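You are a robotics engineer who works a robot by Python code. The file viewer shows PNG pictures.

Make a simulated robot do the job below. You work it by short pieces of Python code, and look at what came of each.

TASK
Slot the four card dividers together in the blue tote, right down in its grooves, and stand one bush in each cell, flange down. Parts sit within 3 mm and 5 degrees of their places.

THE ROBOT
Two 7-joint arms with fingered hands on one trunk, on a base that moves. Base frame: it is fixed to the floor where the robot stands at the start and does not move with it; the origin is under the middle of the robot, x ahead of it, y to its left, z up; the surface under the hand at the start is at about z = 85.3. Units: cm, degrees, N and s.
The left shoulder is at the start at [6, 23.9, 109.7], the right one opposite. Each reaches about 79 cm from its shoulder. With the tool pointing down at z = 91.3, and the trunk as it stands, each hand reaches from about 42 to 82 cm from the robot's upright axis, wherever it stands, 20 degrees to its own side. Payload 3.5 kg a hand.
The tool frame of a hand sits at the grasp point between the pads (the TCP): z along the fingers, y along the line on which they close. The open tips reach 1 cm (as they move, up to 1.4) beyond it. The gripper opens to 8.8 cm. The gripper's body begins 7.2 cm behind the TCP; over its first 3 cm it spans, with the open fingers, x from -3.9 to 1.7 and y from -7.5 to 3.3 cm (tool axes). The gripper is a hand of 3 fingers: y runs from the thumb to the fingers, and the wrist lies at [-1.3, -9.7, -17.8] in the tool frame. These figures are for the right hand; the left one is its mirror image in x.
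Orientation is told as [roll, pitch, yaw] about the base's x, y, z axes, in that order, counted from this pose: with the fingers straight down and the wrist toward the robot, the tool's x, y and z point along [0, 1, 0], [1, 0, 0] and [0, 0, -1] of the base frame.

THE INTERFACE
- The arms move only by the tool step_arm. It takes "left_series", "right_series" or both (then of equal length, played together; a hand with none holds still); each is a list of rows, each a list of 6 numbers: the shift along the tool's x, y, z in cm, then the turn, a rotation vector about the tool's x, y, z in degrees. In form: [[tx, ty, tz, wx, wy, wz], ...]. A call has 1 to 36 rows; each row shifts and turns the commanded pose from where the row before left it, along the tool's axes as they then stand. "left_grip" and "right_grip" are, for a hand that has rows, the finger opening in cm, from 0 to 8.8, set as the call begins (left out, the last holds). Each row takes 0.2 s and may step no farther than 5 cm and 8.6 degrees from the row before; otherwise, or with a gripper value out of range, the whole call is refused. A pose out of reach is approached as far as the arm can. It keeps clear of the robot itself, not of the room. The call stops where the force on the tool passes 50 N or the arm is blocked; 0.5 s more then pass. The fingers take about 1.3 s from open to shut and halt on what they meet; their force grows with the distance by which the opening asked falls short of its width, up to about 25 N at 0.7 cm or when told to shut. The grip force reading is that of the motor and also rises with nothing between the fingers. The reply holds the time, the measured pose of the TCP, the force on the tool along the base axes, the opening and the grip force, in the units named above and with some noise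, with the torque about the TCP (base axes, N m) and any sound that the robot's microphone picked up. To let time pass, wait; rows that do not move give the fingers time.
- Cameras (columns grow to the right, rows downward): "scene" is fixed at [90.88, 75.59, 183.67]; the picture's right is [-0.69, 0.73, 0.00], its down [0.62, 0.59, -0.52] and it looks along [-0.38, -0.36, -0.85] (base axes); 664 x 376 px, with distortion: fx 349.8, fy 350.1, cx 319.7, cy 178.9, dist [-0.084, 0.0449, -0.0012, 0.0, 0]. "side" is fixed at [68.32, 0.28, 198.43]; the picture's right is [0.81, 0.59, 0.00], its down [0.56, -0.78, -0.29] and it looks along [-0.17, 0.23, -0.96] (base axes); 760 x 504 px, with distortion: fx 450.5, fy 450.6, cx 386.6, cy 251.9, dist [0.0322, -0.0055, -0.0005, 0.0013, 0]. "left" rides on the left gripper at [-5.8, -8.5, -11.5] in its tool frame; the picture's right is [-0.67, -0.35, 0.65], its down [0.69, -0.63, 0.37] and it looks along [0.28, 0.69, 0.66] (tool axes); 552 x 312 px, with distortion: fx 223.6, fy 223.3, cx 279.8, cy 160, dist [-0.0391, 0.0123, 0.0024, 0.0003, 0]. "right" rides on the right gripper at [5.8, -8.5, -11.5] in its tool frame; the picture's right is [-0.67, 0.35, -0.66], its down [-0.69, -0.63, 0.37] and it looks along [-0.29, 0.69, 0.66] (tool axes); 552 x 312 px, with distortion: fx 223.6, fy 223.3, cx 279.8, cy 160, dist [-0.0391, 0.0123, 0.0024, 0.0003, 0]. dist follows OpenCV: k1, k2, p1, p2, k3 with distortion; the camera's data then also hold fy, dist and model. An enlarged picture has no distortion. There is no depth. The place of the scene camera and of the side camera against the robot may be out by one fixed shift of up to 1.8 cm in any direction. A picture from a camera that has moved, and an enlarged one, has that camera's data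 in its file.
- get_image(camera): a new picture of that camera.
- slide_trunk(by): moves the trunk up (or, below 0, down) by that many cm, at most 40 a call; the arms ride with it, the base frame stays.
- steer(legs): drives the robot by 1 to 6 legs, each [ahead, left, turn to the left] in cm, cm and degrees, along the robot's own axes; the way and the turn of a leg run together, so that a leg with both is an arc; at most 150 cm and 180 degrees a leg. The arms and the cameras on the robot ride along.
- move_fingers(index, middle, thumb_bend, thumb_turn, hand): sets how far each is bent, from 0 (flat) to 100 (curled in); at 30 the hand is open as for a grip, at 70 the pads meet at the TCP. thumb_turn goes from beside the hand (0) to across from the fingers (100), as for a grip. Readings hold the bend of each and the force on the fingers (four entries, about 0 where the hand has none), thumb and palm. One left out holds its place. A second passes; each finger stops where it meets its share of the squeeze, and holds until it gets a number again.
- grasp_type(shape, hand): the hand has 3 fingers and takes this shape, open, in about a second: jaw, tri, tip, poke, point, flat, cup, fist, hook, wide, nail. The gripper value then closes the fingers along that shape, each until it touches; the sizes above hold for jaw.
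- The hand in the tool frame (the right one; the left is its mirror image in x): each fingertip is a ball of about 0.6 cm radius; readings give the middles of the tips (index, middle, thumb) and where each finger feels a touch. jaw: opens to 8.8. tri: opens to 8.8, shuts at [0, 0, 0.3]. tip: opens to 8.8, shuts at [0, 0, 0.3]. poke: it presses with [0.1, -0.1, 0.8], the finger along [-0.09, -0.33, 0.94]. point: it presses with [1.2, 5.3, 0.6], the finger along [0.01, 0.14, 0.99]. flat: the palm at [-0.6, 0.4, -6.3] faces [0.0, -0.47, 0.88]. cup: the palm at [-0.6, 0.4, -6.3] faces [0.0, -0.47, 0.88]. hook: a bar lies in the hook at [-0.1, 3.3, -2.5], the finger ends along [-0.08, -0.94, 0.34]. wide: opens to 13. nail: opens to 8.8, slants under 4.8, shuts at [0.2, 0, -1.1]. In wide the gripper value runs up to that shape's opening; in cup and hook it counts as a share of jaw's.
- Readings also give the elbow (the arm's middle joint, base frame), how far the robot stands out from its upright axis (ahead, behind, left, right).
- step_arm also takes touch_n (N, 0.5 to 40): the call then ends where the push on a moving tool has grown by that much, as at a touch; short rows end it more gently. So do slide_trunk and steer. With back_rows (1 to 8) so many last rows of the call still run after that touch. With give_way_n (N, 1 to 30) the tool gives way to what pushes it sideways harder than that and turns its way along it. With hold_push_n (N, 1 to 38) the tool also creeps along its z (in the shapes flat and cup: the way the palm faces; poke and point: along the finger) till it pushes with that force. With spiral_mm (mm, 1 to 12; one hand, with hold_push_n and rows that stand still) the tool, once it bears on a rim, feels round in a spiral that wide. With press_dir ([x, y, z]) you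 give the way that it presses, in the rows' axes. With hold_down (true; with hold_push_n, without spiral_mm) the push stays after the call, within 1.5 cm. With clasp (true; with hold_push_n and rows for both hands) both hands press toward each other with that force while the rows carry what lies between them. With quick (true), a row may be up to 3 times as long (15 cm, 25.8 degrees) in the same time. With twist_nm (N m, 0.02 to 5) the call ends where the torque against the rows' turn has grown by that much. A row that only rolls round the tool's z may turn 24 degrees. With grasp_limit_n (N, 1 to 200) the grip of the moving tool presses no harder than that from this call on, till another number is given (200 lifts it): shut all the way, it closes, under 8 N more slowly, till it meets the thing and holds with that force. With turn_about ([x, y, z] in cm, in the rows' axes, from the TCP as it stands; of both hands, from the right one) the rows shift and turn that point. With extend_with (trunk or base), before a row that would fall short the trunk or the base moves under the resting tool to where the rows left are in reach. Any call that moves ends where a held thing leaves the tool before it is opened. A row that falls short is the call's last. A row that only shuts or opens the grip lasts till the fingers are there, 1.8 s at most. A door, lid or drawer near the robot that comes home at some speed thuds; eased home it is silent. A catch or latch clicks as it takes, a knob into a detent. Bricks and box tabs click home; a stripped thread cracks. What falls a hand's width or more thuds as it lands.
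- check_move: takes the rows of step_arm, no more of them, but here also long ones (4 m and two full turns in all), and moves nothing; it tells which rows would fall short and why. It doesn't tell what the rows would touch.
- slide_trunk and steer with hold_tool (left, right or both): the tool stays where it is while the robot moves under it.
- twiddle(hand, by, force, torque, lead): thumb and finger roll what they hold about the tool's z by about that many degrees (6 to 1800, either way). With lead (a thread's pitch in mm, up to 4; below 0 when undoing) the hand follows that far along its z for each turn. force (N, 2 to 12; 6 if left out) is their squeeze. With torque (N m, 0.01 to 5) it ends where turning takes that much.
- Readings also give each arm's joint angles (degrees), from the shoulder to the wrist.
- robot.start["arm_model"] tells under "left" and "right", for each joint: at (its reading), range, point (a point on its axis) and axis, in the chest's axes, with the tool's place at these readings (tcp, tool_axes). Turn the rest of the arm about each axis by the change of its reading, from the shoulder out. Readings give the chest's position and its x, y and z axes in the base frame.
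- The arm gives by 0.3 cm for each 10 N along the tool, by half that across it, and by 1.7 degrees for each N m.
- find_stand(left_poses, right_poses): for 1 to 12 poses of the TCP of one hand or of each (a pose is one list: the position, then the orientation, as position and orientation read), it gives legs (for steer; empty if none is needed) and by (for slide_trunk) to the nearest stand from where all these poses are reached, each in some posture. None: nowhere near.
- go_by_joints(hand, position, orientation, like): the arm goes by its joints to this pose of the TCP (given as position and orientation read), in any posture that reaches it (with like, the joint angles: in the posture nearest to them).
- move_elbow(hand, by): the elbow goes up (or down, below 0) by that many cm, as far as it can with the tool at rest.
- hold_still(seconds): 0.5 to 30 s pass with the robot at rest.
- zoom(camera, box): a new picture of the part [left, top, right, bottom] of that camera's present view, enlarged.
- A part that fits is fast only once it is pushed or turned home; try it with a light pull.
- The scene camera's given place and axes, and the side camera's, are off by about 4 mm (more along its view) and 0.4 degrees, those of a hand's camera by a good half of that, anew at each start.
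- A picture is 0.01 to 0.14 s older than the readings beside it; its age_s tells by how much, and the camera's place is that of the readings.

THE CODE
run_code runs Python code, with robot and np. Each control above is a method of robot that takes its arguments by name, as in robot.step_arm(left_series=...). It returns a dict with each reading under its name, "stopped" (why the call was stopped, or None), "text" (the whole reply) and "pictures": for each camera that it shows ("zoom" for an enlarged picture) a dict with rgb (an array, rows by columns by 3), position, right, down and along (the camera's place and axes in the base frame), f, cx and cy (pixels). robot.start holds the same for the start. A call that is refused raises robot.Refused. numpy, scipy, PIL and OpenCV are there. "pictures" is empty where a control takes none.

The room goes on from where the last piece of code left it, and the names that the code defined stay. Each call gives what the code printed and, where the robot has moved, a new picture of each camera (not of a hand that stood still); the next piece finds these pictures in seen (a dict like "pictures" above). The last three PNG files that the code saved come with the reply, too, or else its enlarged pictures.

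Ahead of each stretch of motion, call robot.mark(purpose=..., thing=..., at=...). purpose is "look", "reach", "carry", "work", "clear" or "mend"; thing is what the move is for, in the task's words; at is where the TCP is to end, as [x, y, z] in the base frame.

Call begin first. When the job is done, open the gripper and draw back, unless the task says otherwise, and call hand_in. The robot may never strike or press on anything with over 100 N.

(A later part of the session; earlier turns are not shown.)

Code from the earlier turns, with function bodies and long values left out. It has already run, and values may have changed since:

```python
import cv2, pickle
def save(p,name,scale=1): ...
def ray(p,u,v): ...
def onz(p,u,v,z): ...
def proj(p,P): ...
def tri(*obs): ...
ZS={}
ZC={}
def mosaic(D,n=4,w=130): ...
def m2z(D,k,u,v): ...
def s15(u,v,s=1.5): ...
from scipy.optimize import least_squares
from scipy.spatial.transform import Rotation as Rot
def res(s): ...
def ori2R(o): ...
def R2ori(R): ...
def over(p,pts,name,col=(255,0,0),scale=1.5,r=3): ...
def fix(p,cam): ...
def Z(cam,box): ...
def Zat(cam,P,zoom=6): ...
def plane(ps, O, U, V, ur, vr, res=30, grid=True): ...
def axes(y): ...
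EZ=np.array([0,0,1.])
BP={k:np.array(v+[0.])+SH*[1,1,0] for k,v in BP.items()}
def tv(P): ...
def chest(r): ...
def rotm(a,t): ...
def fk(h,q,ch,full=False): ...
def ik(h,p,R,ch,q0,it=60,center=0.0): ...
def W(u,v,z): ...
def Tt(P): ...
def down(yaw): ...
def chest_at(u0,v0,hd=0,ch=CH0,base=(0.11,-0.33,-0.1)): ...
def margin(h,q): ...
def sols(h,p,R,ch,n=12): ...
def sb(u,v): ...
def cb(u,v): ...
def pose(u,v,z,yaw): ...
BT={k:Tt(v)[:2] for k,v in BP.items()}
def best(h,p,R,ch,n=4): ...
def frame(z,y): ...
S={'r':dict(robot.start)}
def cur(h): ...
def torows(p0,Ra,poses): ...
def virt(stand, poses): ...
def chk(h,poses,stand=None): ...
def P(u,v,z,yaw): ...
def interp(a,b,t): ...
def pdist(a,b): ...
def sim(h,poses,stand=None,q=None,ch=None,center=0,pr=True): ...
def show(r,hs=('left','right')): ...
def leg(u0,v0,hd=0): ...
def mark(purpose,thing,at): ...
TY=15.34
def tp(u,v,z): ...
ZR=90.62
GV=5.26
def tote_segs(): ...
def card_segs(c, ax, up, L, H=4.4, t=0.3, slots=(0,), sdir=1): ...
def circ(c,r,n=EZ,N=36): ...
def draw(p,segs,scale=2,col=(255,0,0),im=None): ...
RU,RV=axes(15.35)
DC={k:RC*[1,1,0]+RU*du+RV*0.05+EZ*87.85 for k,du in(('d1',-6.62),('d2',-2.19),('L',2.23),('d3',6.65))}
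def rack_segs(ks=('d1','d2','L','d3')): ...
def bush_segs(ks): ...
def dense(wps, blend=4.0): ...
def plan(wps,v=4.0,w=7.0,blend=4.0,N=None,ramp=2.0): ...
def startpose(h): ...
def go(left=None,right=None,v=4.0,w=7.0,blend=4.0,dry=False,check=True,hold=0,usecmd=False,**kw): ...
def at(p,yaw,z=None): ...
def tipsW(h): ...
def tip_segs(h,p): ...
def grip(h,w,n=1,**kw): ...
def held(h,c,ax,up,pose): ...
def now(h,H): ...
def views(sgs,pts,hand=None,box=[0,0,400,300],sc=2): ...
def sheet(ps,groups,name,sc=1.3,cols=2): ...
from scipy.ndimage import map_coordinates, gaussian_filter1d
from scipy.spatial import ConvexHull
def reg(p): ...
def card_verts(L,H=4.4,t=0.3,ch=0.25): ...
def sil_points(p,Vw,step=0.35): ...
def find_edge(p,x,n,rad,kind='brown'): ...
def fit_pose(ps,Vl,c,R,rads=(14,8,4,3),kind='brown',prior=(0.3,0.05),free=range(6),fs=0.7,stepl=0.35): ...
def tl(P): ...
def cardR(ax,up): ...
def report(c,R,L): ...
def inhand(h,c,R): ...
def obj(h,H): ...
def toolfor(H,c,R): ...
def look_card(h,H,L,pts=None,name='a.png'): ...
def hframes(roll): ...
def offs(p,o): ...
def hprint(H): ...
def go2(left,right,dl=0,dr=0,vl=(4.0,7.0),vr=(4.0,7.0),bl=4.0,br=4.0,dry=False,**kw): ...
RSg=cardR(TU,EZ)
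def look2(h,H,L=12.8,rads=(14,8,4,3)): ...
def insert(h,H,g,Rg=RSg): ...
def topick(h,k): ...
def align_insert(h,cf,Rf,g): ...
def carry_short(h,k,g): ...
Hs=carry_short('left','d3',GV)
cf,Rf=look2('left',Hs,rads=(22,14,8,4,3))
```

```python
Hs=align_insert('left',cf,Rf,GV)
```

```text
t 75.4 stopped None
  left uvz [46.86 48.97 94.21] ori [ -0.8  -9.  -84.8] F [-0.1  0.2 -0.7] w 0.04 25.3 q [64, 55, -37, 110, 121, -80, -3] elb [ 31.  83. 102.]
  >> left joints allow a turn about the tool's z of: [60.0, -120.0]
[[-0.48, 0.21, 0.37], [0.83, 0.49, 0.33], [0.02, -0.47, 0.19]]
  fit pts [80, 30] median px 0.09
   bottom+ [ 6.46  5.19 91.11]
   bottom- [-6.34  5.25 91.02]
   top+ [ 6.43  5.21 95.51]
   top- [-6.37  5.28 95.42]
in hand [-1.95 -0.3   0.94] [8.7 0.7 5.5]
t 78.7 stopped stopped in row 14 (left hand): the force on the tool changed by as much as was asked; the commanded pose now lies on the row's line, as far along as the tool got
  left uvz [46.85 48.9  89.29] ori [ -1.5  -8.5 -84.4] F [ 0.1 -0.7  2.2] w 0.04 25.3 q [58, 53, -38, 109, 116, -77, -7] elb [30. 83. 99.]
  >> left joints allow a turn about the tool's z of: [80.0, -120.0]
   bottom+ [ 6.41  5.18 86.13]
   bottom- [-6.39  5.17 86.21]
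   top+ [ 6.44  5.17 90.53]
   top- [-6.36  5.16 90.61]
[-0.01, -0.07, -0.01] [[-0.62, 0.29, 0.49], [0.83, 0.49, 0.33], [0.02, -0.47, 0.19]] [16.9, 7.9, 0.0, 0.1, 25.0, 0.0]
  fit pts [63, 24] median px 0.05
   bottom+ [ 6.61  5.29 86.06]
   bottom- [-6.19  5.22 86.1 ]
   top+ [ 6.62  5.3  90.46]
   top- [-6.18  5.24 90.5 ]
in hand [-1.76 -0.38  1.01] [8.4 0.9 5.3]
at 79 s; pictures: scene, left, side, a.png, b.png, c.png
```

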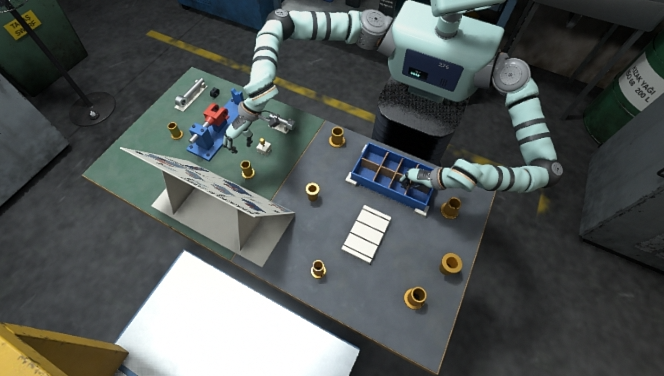

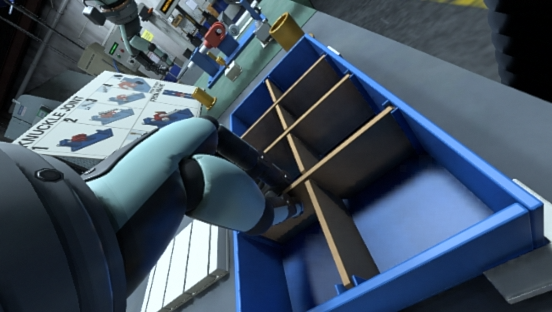

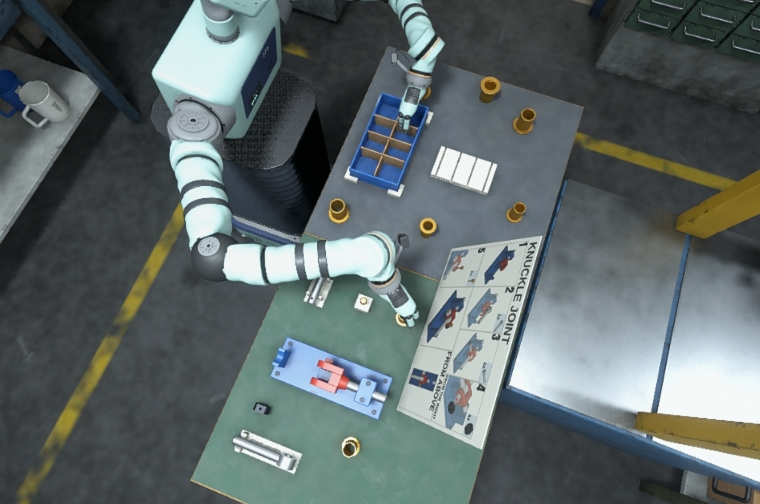

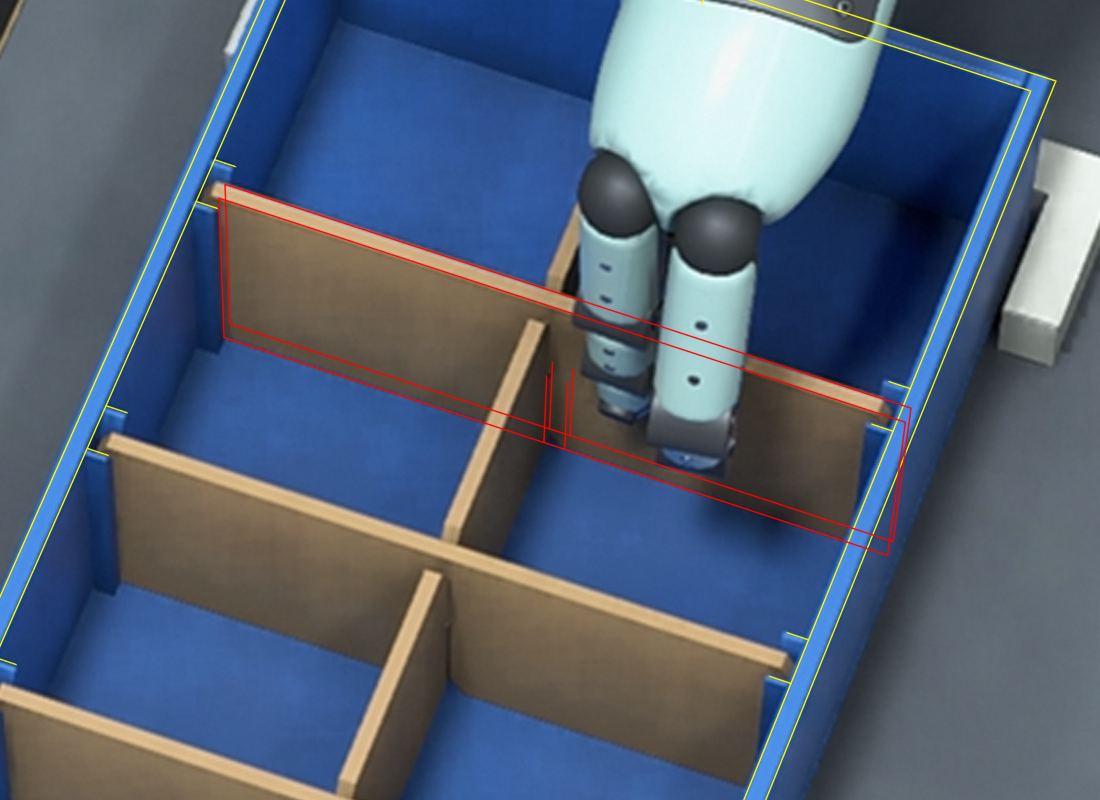

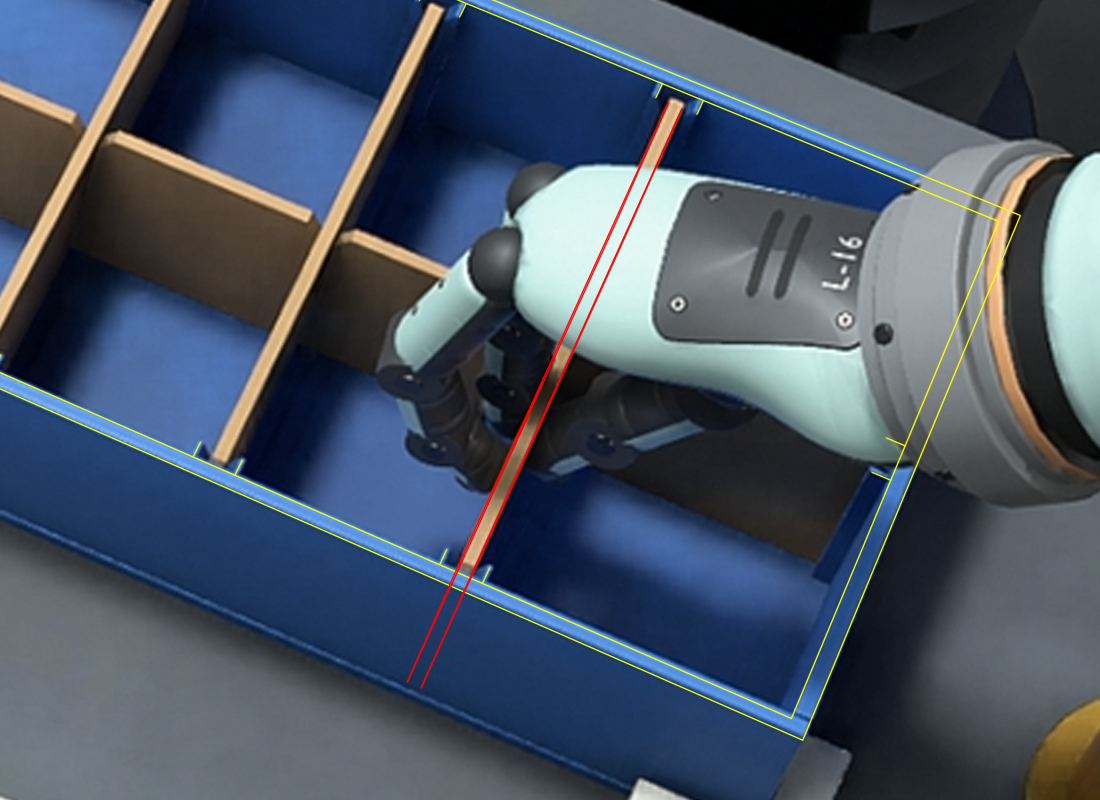

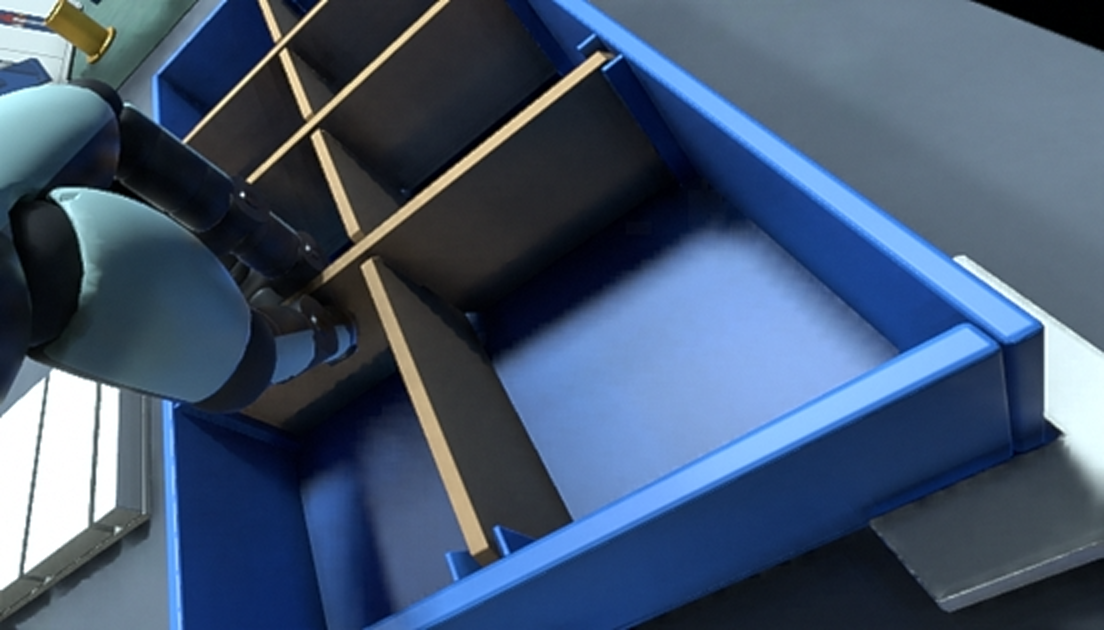

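```python
BIG='ADEF'
def bgrasp(h,k,yaw,z=90.5,dx=0.15):
    R=at(BP[k],TY+yaw)[1];p=BP[k]-RU*0.2+EZ*z
    return p+R[:,0]*(dx if h=='right' else -dx),R
def up(P_,dz): return (P_[0]+EZ*dz,P_[1])
p,R=cur('left')
mark('clear','short card divider',p+EZ*5)
grip('left',2.0)
gF=bgrasp('left','F',-55);gG=bgrasp('right','G',-35)
mark('reach','bush',gF[0])
r=go(left=[(p+EZ*3.0,R)],v=2.0) if False else None
Lw=[(p+EZ*6.5,R),up(gF,5.5),gF];Rw=[up(gG,4),gG]
sim('left',Lw)
```

```text
t 80.0 stopped None
  left uvz [46.81 48.92 89.09] ori [ -1.5  -8.5 -84.4] F [-0.3 -0.3  0.1] w 2.06 0.1 q [58, 53, -38, 109, 116, -77, -7] elb [30. 83. 98.]
  >> left joints allow a turn about the tool's z of: [80.0, -120.0]
   tips [[-0.51, 1.59, 0.32], [0.89, 1.65, 0.38], [-0.01, -1.49, 0.18]] ff [0.1, 0.0, 0.0, 0.0, 0.0, 0.0]
   1 [ 66.  56. -37. 110. 123. -81.  -1.] e0.0 elbow [ 32.  42. 103.] zmin 100
   2 [ 54.  82. -30. 119. 118. -74.  14.] e0.0 elbow [ 22.  51. 109.] zmin 104
   3 [ 47.  78. -31. 119. 109. -69.  11.] e0.0 elbow [ 22.  51. 106.] zmin 106
at 80 s; pictures: scene, left, side
```

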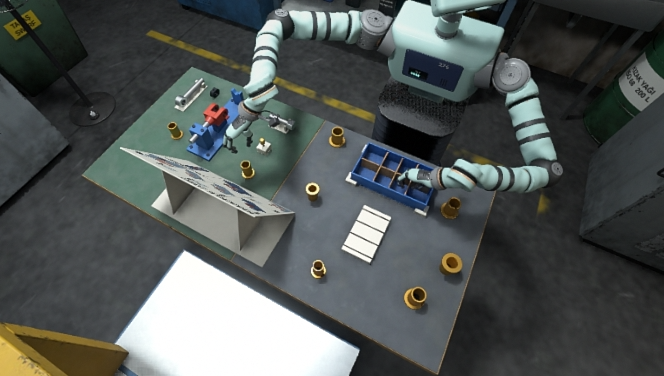

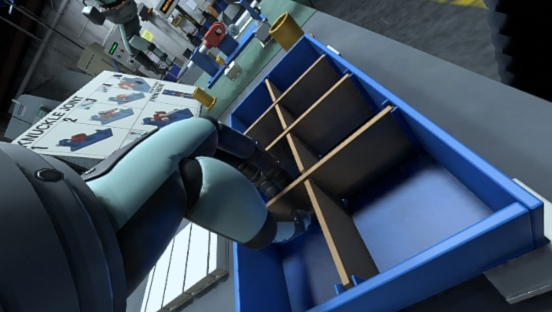

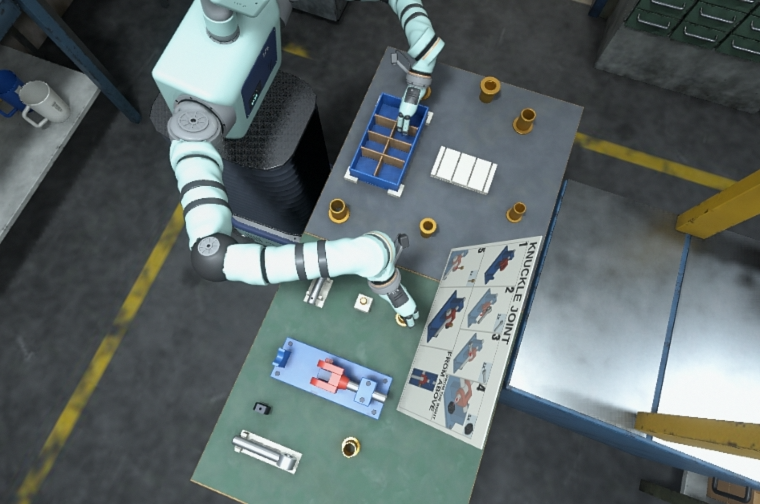

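```python
r=go2(Lw,Rw,vl=(3.0,7.0),vr=(1.2,7.0),bl=[2.5,2.5],br=2.0,left_grip=5.6,right_grip=4.7)
print(r['left_fingertips'],r['right_fingertips'])
def bush_sil(c,R,big,inv=False):
    rt,rf,tf=(2.0,2.8,0.5) if big else (1.52,2.1,0.4);a=R[:,2]
    return circ(c+a*5.65,rt,a)+circ(c,rf,a)+circ(c+a*tf,rf,a)
def checkpick(h,k,name):
    c=cur(h)[0];ps=[Zat('side',c),Zat('scene',c),Zat(h,c+cur(h)[1][:,2],2.5)];T=[]
    for p_ in ps:
        im=draw(p_,bush_segs(k),1.6);im=draw(p_,tip_segs(h,p_),1.6,(0,255,0),im);h_,w_=im.shape[:2]
        T.append(im[h_//2-245:h_//2+245,w_//2-280:w_//2+280])
    save(np.hstack(T),name)
checkpick('left','F','a.png');checkpick('right','G','b.png')
```

```text
t 82.5 stopped None
  left uvz [46.73 63.62 90.74] ori [  0.2  -0.2 -55.3] F [0.3 0.2 0. ] w 5.39 0.0 q [48, 80, -32, 120, 109, -68, 11] elb [ 21.  92. 106.]
  right uvz [64.65  0.3  90.52] ori [  0.    0.1 -35. ] F [ 0.6  0.3 -0.6] w 4.46 0.0 q [86, 74, -77, 83, -141, 78, -129] elb [ 29.  -5. 113.]
  >> left joints allow a turn about the tool's z of: [80.0, -100.0]
  >> right joints allow a turn about the tool's z of: [80.0, -30.0]
[[-0.49, 3.37, 0.36], [0.93, 3.43, 0.37], [-0.01, -3.51, 0.25]] [[0.5, 2.85, 0.44], [-1.01, 2.97, 0.31], [0.06, -3.03, 0.32]]
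at 83 s; pictures: scene, right, left, side, a.png, b.png
```

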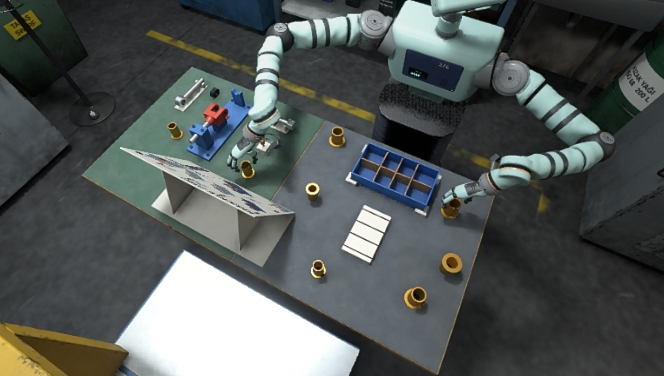

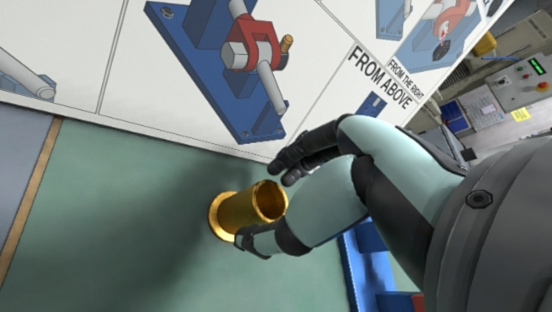

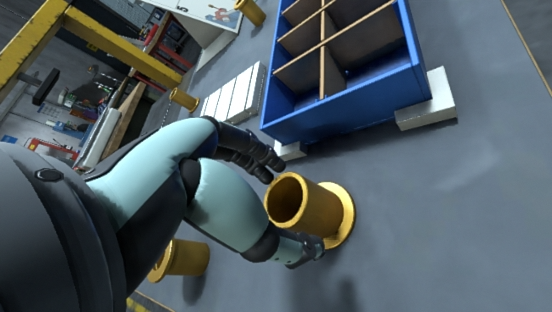

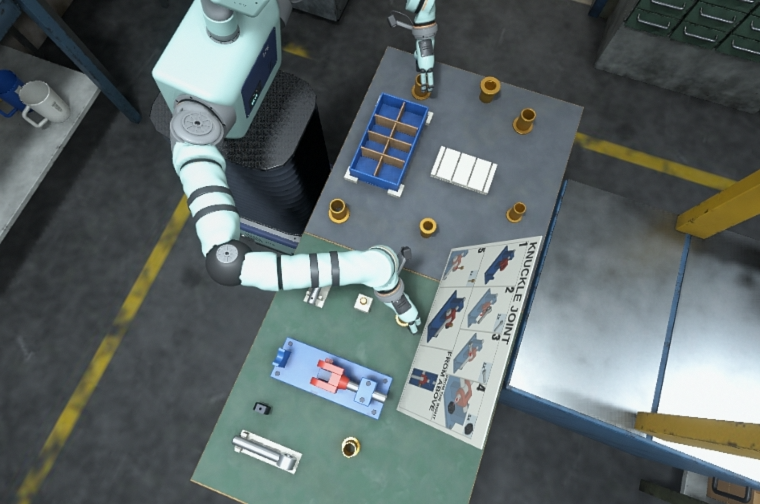

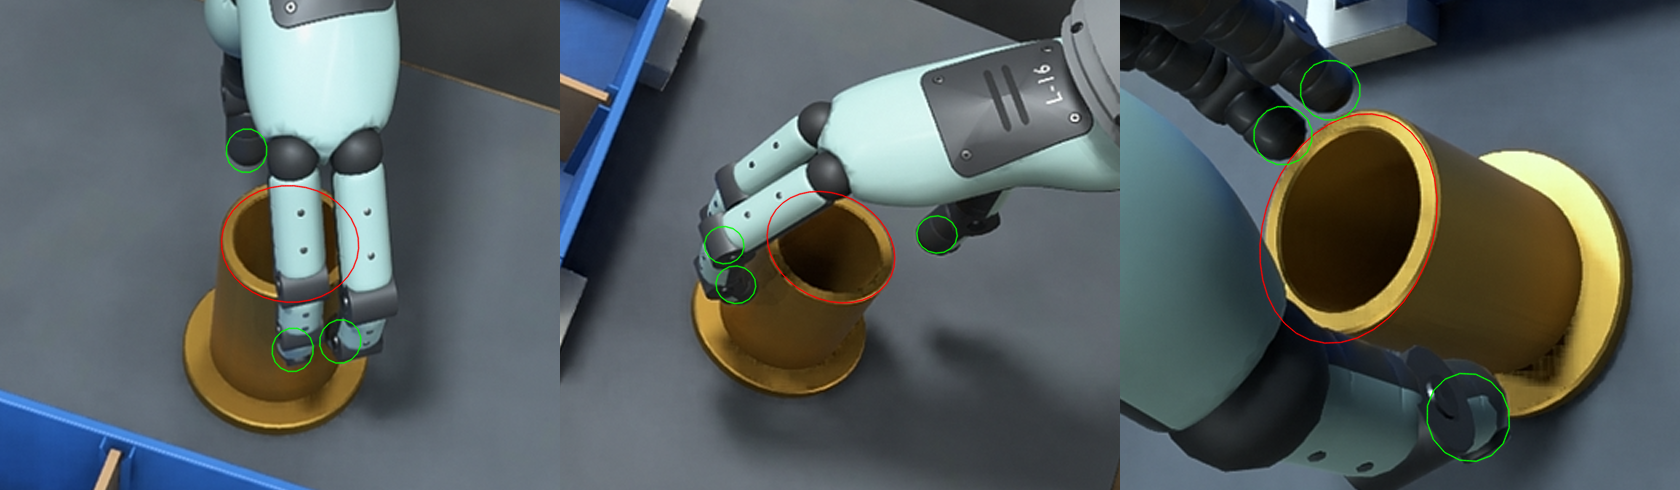

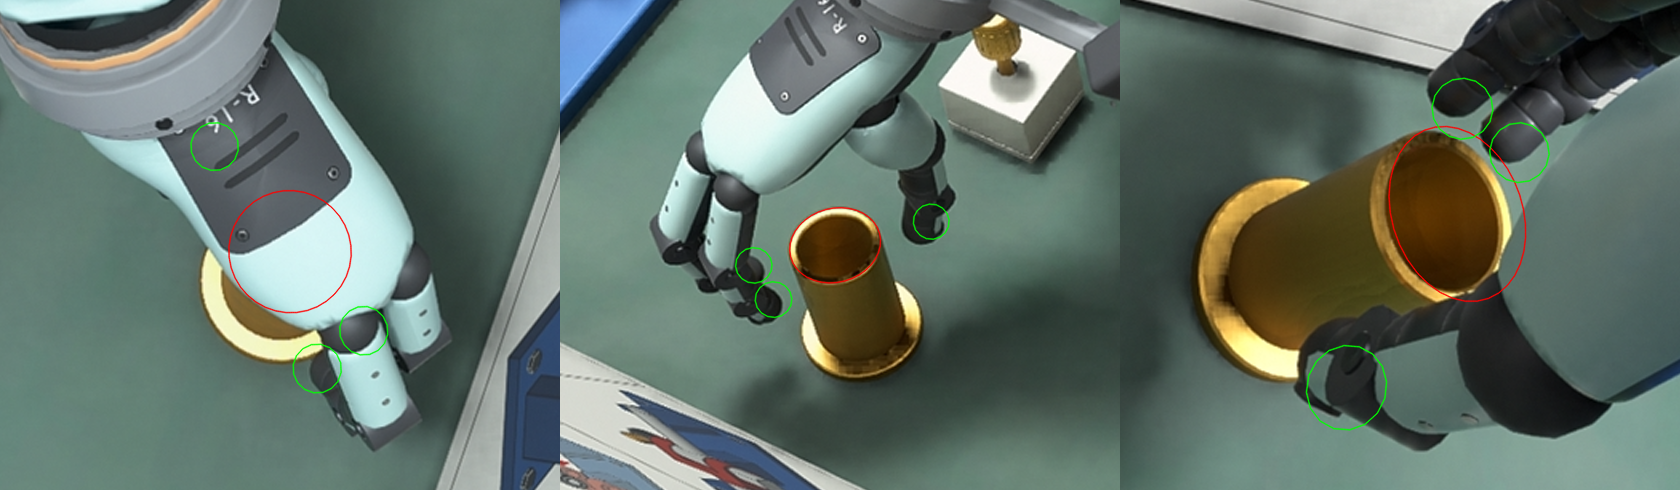

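```python
r=go(left=[up(gF,-0.12)],right=[up(gG,-0.15)],v=1.0)
r=robot.step_arm(left_series=[[0.]*6],right_series=[[0.]*6],left_grip=0,right_grip=0);show(r)
for h in('left','right'): print(r[h+'_fingertips'],r[h+'_finger forces'],[ (k,v) for k,v in r.items() if k.startswith(h) and 'touch' in k])
checkpick('left','F','a.png');checkpick('right','G','b.png')
```

```text
t 83.6 stopped None
  left uvz [46.68 63.41 90.42] ori [ -0.3  -0.1 -54.8] F [ 0.3 -0.4  0.2] w 5.39 0.0 q [48, 79, -32, 120, 108, -68, 12] elb [ 21.  92. 106.]
  right uvz [64.88  0.18 90.41] ori [  0.    0.1 -35. ] F [0.1 0.2 0.1] w 4.46 0.0 q [86, 74, -77, 82, -141, 78, -130] elb [ 29.  -5. 113.]
  >> left joints allow a turn about the tool's z of: [80.0, -100.0]
  >> right joints allow a turn about the tool's z of: [80.0, -30.0]
t 85.5 stopped None
  left uvz [46.71 63.39 90.44] ori [ -0.3  -0.2 -54.8] F [-0.2 -0.3  0.5] w 2.91 16.6 q [48, 79, -32, 120, 108, -68, 12] elb [ 21.  92. 106.]
  right uvz [64.88  0.2  90.41] ori [  0.    0.1 -35. ] F [0.3 0.1 0.3] w 1.91 16.9 q [86, 74, -77, 82, -141, 78, -129] elb [ 29.  -5. 113.]
  >> left joints allow a turn about the tool's z of: [80.0, -100.0]
  >> right joints allow a turn about the tool's z of: [80.0, -30.0]
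[[-0.61, 2.2, 0.27], [1.02, 2.26, 0.43], [-0.01, -2.25, 0.27]] [10.9, 6.4, 0.1, 0.1, 16.0, 0.0] [('left_touch', [[-0.58, 1.96, 0.29], [0.78, 1.93, 0.37], [0.09, -1.92, 0.29]])]
[[0.52, 1.28, 0.4], [-0.97, 1.41, 0.31], [0.0, -2.27, 0.26]] [11.8, 6.2, 0.1, 0.0, 16.5, 0.1] [('right_touch', [[0.36, 0.96, 0.39], [-0.78, 1.1, 0.3], [0.01, -1.82, 0.29]])]
at 85 s; pictures: scene, right, left, side, a.png, b.png
```

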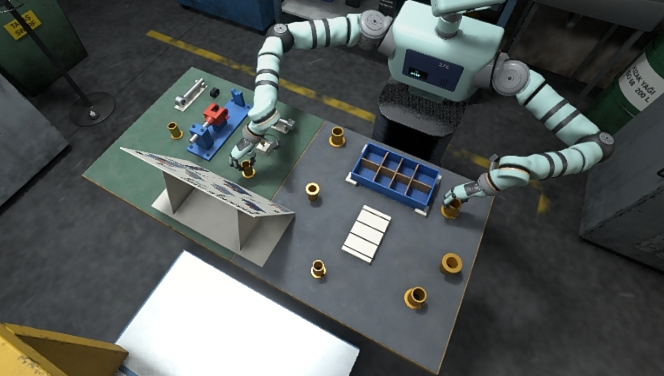

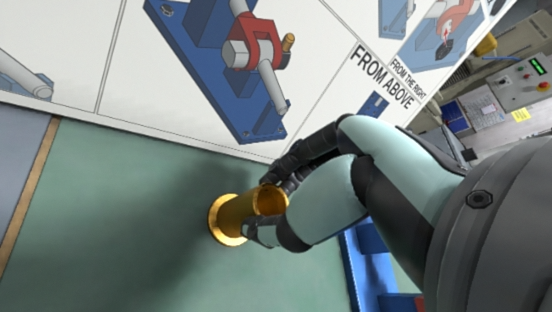

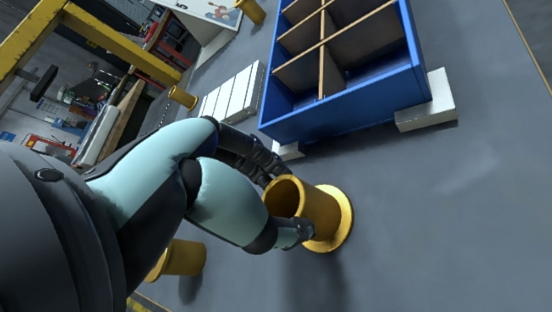

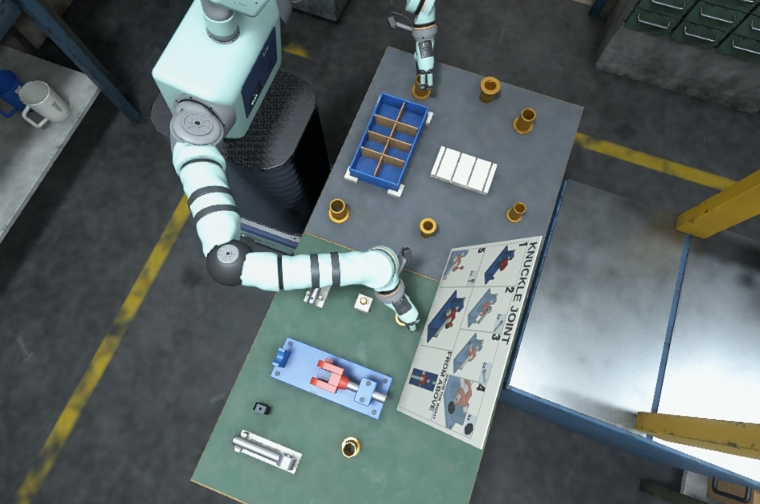

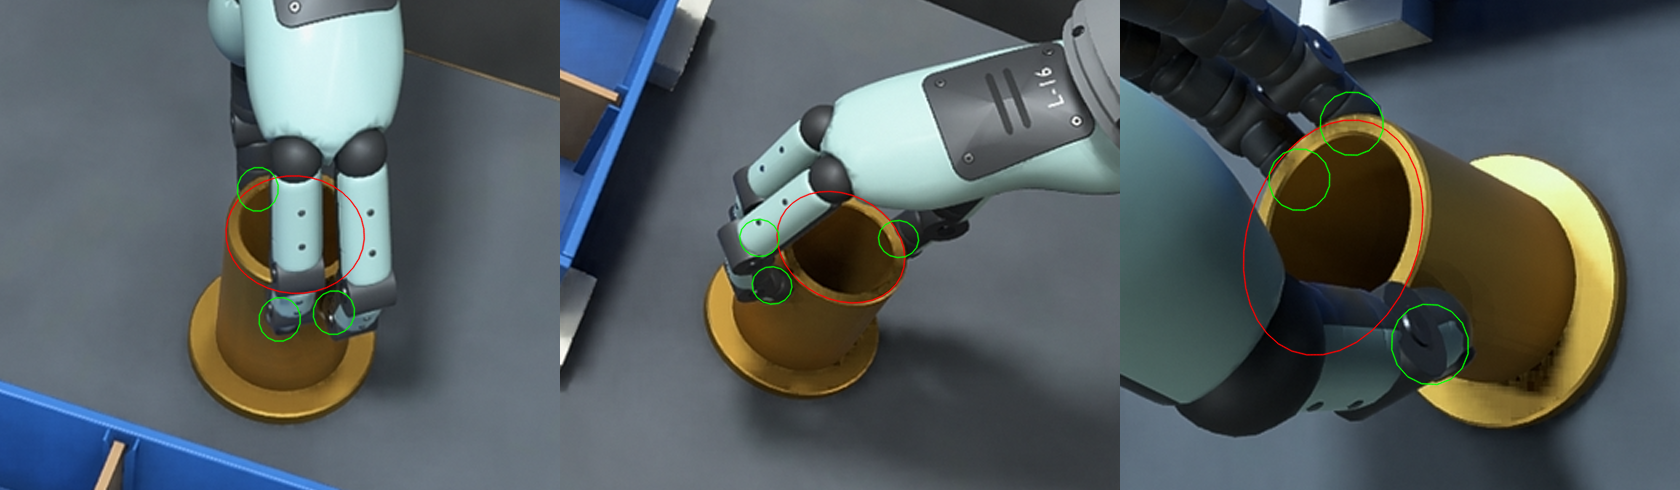

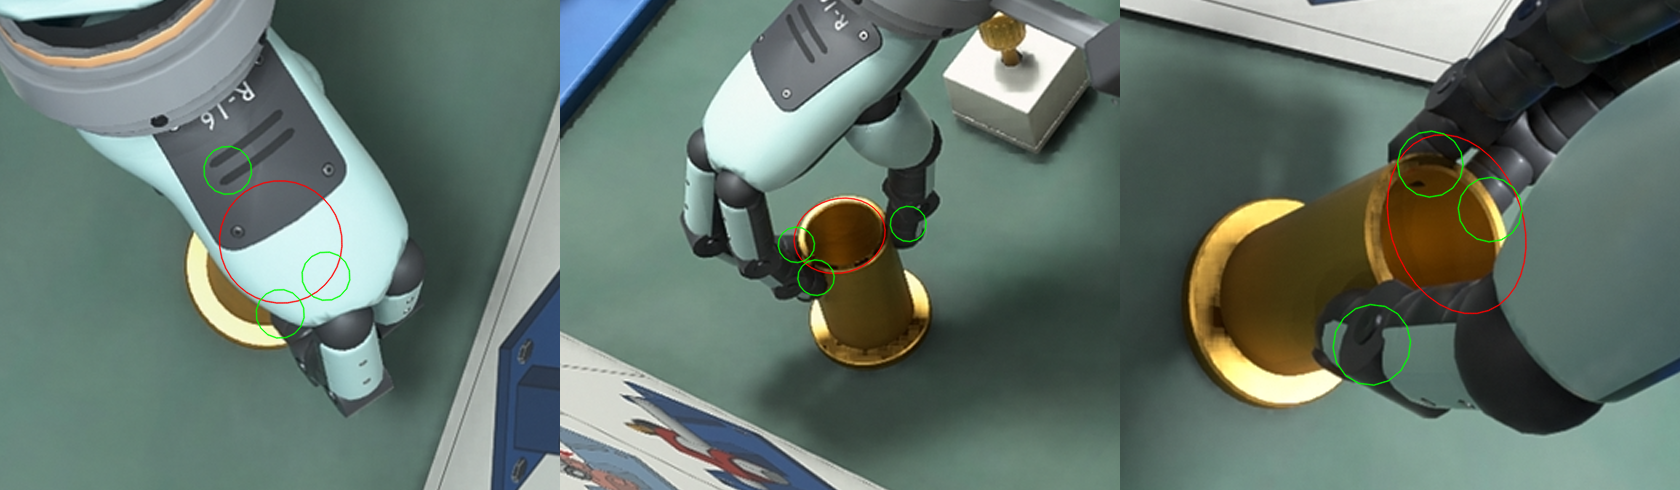

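```python
CU=3.33;CVo=8.75;CVi=2.63;BH=5.65
def touch_centre(h,big):
    T=np.array(S['r'][h+'_touch']);rt=2.0 if big else 1.52
    so=least_squares(lambda c:np.linalg.norm(T[:,:2]-c,axis=1)-rt,[0.,0.]);return so.x
def bush_H(h,big):
    p,R=cur(h);c=touch_centre(h,big);return (np.array([c[0],c[1],p[2]-85.3]),np.diag([1,-1,-1.]))
def bush_tool(H,c,yaw):
    # tool pose that holds the bush upright with its foot at c, tool yaw about as given
    R=at(c,TY+yaw)[1];a=R@H[1][:,2];ax=np.cross(a,EZ);s=np.linalg.norm(ax)
    if s>1e-9: R=rotm(ax/s,np.arctan2(s,a@EZ))@R
    return c-R@H[0],R
def bush_edges(p,c,R,big):
    rt,rf,tf=(2.0,2.8,0.5) if big else (1.52,2.1,0.4);t=np.linspace(0,2*np.pi,48,endpoint=False);cs_=np.stack([np.cos(t),np.sin(t),0*t],1)
    parts=[np.vstack([cs_*rf+[0,0,0.04],cs_*rf+[0,0,tf-0.04]]),np.vstack([cs_*rt+[0,0,tf],cs_*rt+[0,0,BH-0.04]])]
    Q=[proj(p,c+V_@R.T) for V_ in parts];Hs_=[ConvexHull(q).vertices for q in Q];out=[]
    for k in(0,1):
        q=Q[k];hv=Hs_[k];cen=q.mean(0);oth=Q[1-k][Hs_[1-k]].astype(np.float32)
        for i,j in zip(hv,np.roll(hv,-1)):
            d=q[j]-q[i];n=np.array([d[1],-d[0]]);n/=np.linalg.norm(n)+1e-9
            if n@(q[i]-cen)<0:n=-n
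            l=np.linalg.norm(parts[k][i]-parts[k][j])
            for s in(np.linspace(.05,.95,16) if l>2 else [.5]):
                x=q[i]*(1-s)+q[j]*s
                if cv2.pointPolygonTest(oth,(float(x[0]),float(x[1])),True)<-3: out.append((parts[k][i]*(1-s)+parts[k][j]*s,x,n))
    return out
def find_brass(p,x,n,rad):
    im=p['rgb'];h,w=im.shape[:2];s=np.arange(-rad-4,rad+4.01,0.5);X=x[None]+s[:,None]*n
    if X.min()<1 or X[:,0].max()>w-2 or X[:,1].max()>h-2: return None
    if 'f32' not in p: p['f32']=[cv2.GaussianBlur(im[...,k].astype(np.float32),(0,0),0.7) for k in range(3)]
    C=np.stack([map_coordinates(p['f32'][k],[X[:,1],X[:,0]],order=1) for k in range(3)],1)
    br=(C[:,0]+C[:,1]-2*C[:,2])/(C[:,0]+C[:,1]+2*C[:,2]+40);m=br>0.27
    idx=[i for i in range(6,len(s)-7) if m[i-3:i+1].all() and not m[i+1:i+7].any()]
    if not idx: return None
    i=min(idx,key=lambda i:abs(s[i]))
    o=C[min(i+8,len(s)-1)]
    if (o.max()<75 and abs(o[2]-o[0])<22) or (o[1]>o[0]+8 and o[1]>o[2]-12 and o[1]>150): return None   # a finger or the hand in front
    g=np.linalg.norm(np.gradient(C,axis=0),axis=1);lo=max(i-3,1);k=lo+np.argmax(g[lo:i+7])
    return x+n*s[k]
def fit_bush(ps,c,R,big,rads=(16,9,5,3),free=(0,1,2,3,4),prior=(1.0,0.15)):
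    c=np.array(c,float);R=R.copy();c0,Ra=c.copy(),R.copy();free=list(free)
    for rad in rads:
        M=[]
        for p in ps:
            L_=[(xl,n,find_brass(p,x,n,rad)) for xl,x,n in bush_edges(p,c,R,big)];L_=[a for a in L_ if a[2] is not None]
            if L_: M.append((p,*[np.array([a[i] for a in L_]) for i in range(3)]))
        def un(y):
            x=np.zeros(6);x[free]=y;return c+x[:3],R@Rot.from_rotvec(np.radians(x[3:])).as_matrix()
        def f(y):
            cc,RR=un(y)
            return np.concatenate([((proj(p,cc+X@RR.T)-E)*N).sum(1) for p,X,N,E in M]+[(cc-c0)*prior[0],np.degrees(Rot.from_matrix(RR@Ra.T).as_rotvec())*prior[1]])
        so=least_squares(f,np.zeros(len(free)),loss='cauchy' if rad<10 else 'soft_l1',f_scale=0.8 if rad<10 else 2);c,R=un(so.x)
    print('  fit pts',[len(m[1]) for m in M],'median px',np.median(np.abs(so.fun)).round(2))
    return c,R
def grid_segs():
    s=[(tp(d,-12,90.45),tp(d,12,90.45)) for d in(-.15,.15)]
    return s+[(tp(-6.4,g+d,90.45),tp(6.4,g+d,90.45)) for g in(-GV,0,GV) for d in(-.15,.15)]
def crop(im,a,b): h_,w_=im.shape[:2];return im[h_//2-b:h_//2+b,w_//2-a:w_//2+a]
def look_bush(h,H,big,name='a.png',dz=0.35,**kw):
    c,R=obj(h,H);c=c+EZ*dz;m=c+R[:,2]*2.5
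    ps=[reg(Zat(cam,m)) for cam in('side','scene')]
    cf,Rf=fit_bush(ps,c,R,big,**kw);print('  foot',tl(cf).round(2),'top',tl(cf+Rf[:,2]*BH).round(2),'tilt',np.degrees(np.arccos(Rf[2,2])).round(1))
    Hn=inhand(h,cf,Rf);hprint(Hn)
    T=[crop(draw(p_,bush_sil(cf,Rf,big),2.2,(255,0,0),draw(p_,tote_segs(),2.2,(255,255,0))),330,330) for p_ in ps]
    ph=Zat(h,m,2.0);T.append(crop(draw(ph,bush_sil(cf-EZ*0.35,Rf,big),2.2),330,330))
    save(np.hstack(T),name);return Hn
HF=bush_H('left',True);HG=bush_H('right',False);print(HF[0],HG[0])
cellF=(-CU,CVo)
p,R=cur('left');hov=bush_tool(HF,tp(*cellF,ZR-0.35+0.8),-45)
Lw=[(p+EZ*7.5,R),up(hov,1.7),hov];sim('left',Lw)
mark('carry','bush',hov[0]-EZ*5.4)
r=go(left=Lw,blend=[2.0,1.2],v=2.8,hold=3)
print(r['left_fingertips'],r['left_finger forces'],r.get('left_touch'))
HF2=look_bush('left',HF,True)
```

```text
[0.05701599 0.07012739 5.14      ] [-0.39102857 -0.3615987   5.11      ]
   1 [ 58.  83. -31. 119. 120. -75.  16.] e0.0 elbow [ 22.  51. 110.] zmin 108
   2 [ 74.  72. -44. 136. 101. -84.  62.] e0.0 elbow [ 29.  47. 110.] zmin 110
   3 [ 72.  71. -45. 137.  97. -83.  62.] e0.0 elbow [ 29.  47. 109.] zmin 109
t 88.2 stopped None
  left uvz [41.55 52.6  96.1 ] ori [  0.    0.4 -45. ] F [-0.3 -0.4 -3.3] w 2.72 25.3 q [72, 71, -44, 137, 98, -84, 62] elb [ 28.  88. 109.]
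  >> left joints allow a turn about the tool's z of: [100.0, -70.0]
[[-0.38, 2.04, 0.32], [0.89, 2.26, 0.4], [0.01, -2.17, 0.19]] [16.2, 9.8, 0.0, 0.0, 22.9, 0.0] [[-0.35, 1.91, 0.29], [0.84, 2.04, 0.36], [0.06, -1.96, 0.2]]
  fit pts [33, 37] median px 0.65
  foot [-2.88  9.07 91.73] top [-2.76  9.05 97.38] tilt 1.3
in hand [0.41 0.2  4.37] [ 0.6 -0.8  0. ]
at 88 s; pictures: scene, left, side, a.png
```

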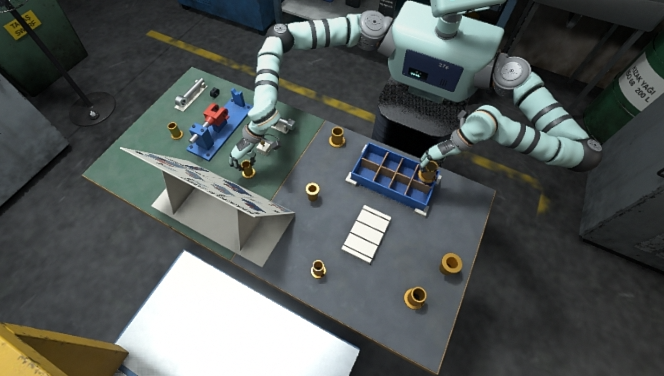

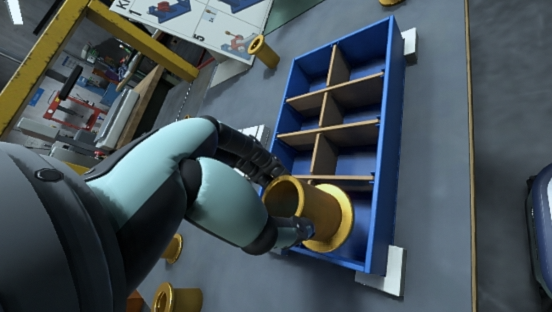

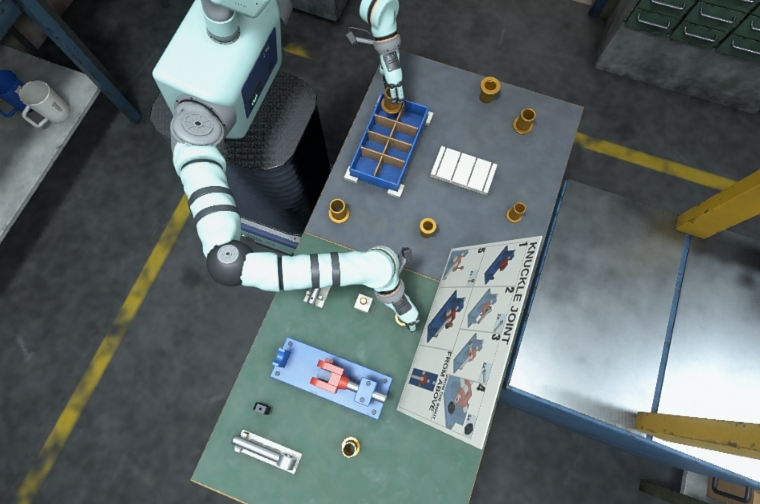

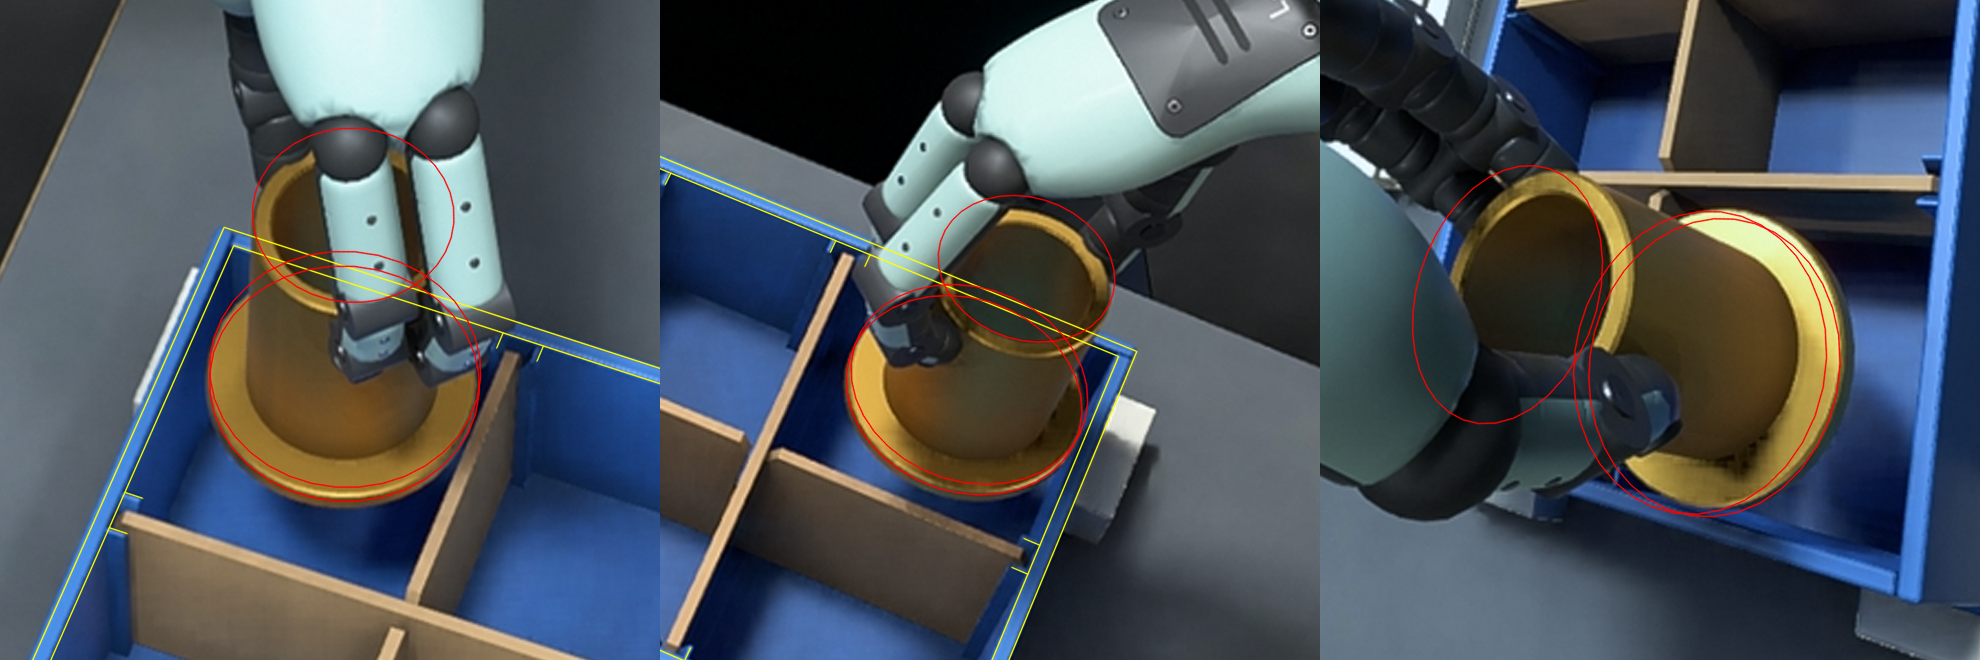

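```python
GE={True:dict(rf=2.76,rt=1.98,ri=1.66,tf=0.5,H=5.65),False:dict(rf=2.06,rt=1.50,ri=1.25,tf=0.42,H=5.65)}
def rings(g,inv=False):
    if inv: return [(g['rf'],0.0,-1,0),(g['ri']+0.03,0.0,1,0)]
    return [(g['rf'],g['tf'],-1,1),(g['rt']+0.02,g['tf'],1,2),(g['rt'],g['H'],-1,0),(g['ri'],g['H'],1,0)]
def ring_pts(p,c,R,g,rad,inv=False):
    if 'f32' not in p: p['f32']=[cv2.GaussianBlur(p['rgb'][...,k].astype(np.float32),(0,0),0.7) for k in range(3)]
    h,w=p['rgb'].shape[:2];t=np.linspace(0,2*np.pi,60,endpoint=False);cs_=np.stack([np.cos(t),np.sin(t),0*t],1)
    tube=proj(p,c+np.vstack([cs_*g['rt']+[0,0,g['tf']],cs_*g['rt']+[0,0,g['H']]])@R.T);tube=tube[ConvexHull(tube).vertices].astype(np.float32)
    vl=R.T@(p['position']-c);out=[];s=np.arange(-rad-3,rad+3.01,0.5)
    for idx,(r_,z,pol,vis) in enumerate(rings(g,inv)):
        X=cs_*r_+[0,0,z];q=proj(p,c+X@R.T);d=np.roll(q,-1,0)-np.roll(q,1,0);n=np.stack([d[:,1],-d[:,0]],1);n/=np.linalg.norm(n,axis=1)[:,None]
        n*=np.sign(((q-q.mean(0))*n).sum(1))[:,None]
        for i in range(60):
            if vis==1 and cv2.pointPolygonTest(tube,tuple(map(float,q[i])),True)>-4: continue
            if vis==2 and cs_[i,:2]@vl[:2]/np.linalg.norm(vl[:2])<0.45: continue
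            Y=q[i]+s[:,None]*n[i]
            if Y.min()<1 or Y[:,0].max()>w-2 or Y[:,1].max()>h-2: continue
            C=np.stack([map_coordinates(p['f32'][k],[Y[:,1],Y[:,0]],order=1) for k in range(3)],1)
            gr=pol*np.gradient(C[:,0]);best=None
            for k in range(5,len(s)-5):
                if gr[k]>4 and gr[k]>=gr[k-1] and gr[k]>gr[k+1]:
                    b=C[k+pol*4];o=C[k-pol*5]
                    if b[0]>105 and b[0]>=b[1]-3 and ((b[0]-b[2])/(b[0]+b[2])>0.33 or b[0]>235):
                        if pol>0 and o[0]<o[2]+5: continue
                        sc=gr[k]*np.exp(-(s[k]/rad)**2)
                        if best is None or sc>best[0]: best=(sc,k)
            if best:
                k=best[1];a,b,c_=gr[k-1:k+2];out.append((cs_[i],idx,n[i],q[i]+n[i]*(s[k]+0.25*(a-c_)/(a-2*b+c_))))
    return out
def fit_rings(ps,c,R,big,rads=(12,7,4,3),free=(0,1,2,3,4),prior=(0.5,0.05),geo=(),inv=False):
    c=np.array(c,float);R=R.copy();c0,Ra=c.copy(),R.copy();free=list(free);g=dict(GE[big]);nf=len(free)
    for rad in rads:
        M=[]
        for p in ps:
            L_=ring_pts(p,c,R,g,rad,inv)
            if L_: M.append((p,*[np.array([a[i] for a in L_]) for i in range(4)]))
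        def un(y):
            x=np.zeros(6);x[free]=y[:nf];gg=dict(g)
            for k,d in zip(geo,y[nf:]): gg[k]+=d
            return c+x[:3],R@Rot.from_rotvec(np.radians(x[3:])).as_matrix(),gg
        def f(y):
            cc,RR,gg=un(y);rg=np.array(rings(gg,inv));o=[]
            for p,U,I,N,E in M:
                X=U*rg[I,0][:,None];X[:,2]=rg[I,1];o.append(((proj(p,cc+X@RR.T)-E)*N).sum(1))
            return np.concatenate(o+[(cc-c0)*prior[0],np.degrees(Rot.from_matrix(RR@Ra.T).as_rotvec())*prior[1]])
        so=least_squares(f,np.zeros(nf+len(geo)),loss='cauchy' if rad<10 else 'soft_l1',f_scale=0.8 if rad<10 else 2);c,R,g=un(so.x)
    print('  pts',[np.bincount(m[2],minlength=4).tolist() for m in M],'median px',np.median(np.abs(so.fun)).round(2),{k:round(g[k],2) for k in geo} if geo else '')
    return c,R
for k in 'ADCH':
    c,R=fit_rings([fix(ZS[k],'side'),fix(ZC[k],'scene')],BP[k]+EZ*85.3,np.eye(3),k in BIG,free=(0,1,2),geo=('rf','rt','ri','H'));print(k,Tt(c).round(2),BT[k].round(2))
def bush_sil(c,R,big):
    g=GE[big];a=R[:,2];return circ(c+a*g['H'],g['rt'],a)+circ(c+a*g['H'],g['ri'],a)+circ(c+a*g['tf'],g['rf'],a)
fit_bush=fit_rings
```

```text
pts [[38, 21, 60, 49], [30, 11, 60, 60]] median px 0.71 {'rf': np.float64(2.78), 'rt': np.float64(1.96), 'ri': np.float64(1.64), 'H': np.float64(5.51)}
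A [39.12 20.26 85.48] [39.16 20.22]
  pts [[43, 21, 60, 60], [33, 19, 60, 59]] median px 0.66 {'rf': np.float64(2.78), 'rt': np.float64(1.96), 'ri': np.float64(1.65), 'H': np.float64(5.48)}
D [77.69 63.09 85.48] [77.67 63.13]
  pts [[42, 21, 60, 60], [38, 15, 60, 60]] median px 0.6 {'rf': np.float64(2.09), 'rt': np.float64(1.52), 'ri': np.float64(1.28), 'H': np.float64(5.44)}
C [82.99 36.1  85.54] [83.   36.12]
  pts [[42, 21, 60, 60], [40, 18, 54, 57]] median px 0.4 {'rf': np.float64(2.06), 'rt': np.float64(1.51), 'ri': np.float64(1.3), 'H': np.float64(5.49)}
H [ 63.44 -31.99  85.3 ] [ 63.41 -31.93]
at 88 s; pictures: none, as the robot has not moved
```

```python
GE={True:dict(rf=2.78,rt=1.96,ri=1.65,tf=0.5,H=5.49),False:dict(rf=2.08,rt=1.515,ri=1.29,tf=0.42,H=5.46)};BH=5.48
HF2=look_bush('left',(np.array([0.15,0.1,4.95]),HF[1]),True)
```

```text
pts [[38, 17, 23, 23], [24, 8, 28, 20]] median px 0.64 
  foot [-2.97  9.09 91.26] top [-2.78  9.16 96.74] tilt 2.1
in hand [0.37 0.12 4.84] [ 0.5 -1.9 -0. ]
at 88 s; pictures: a.png
```

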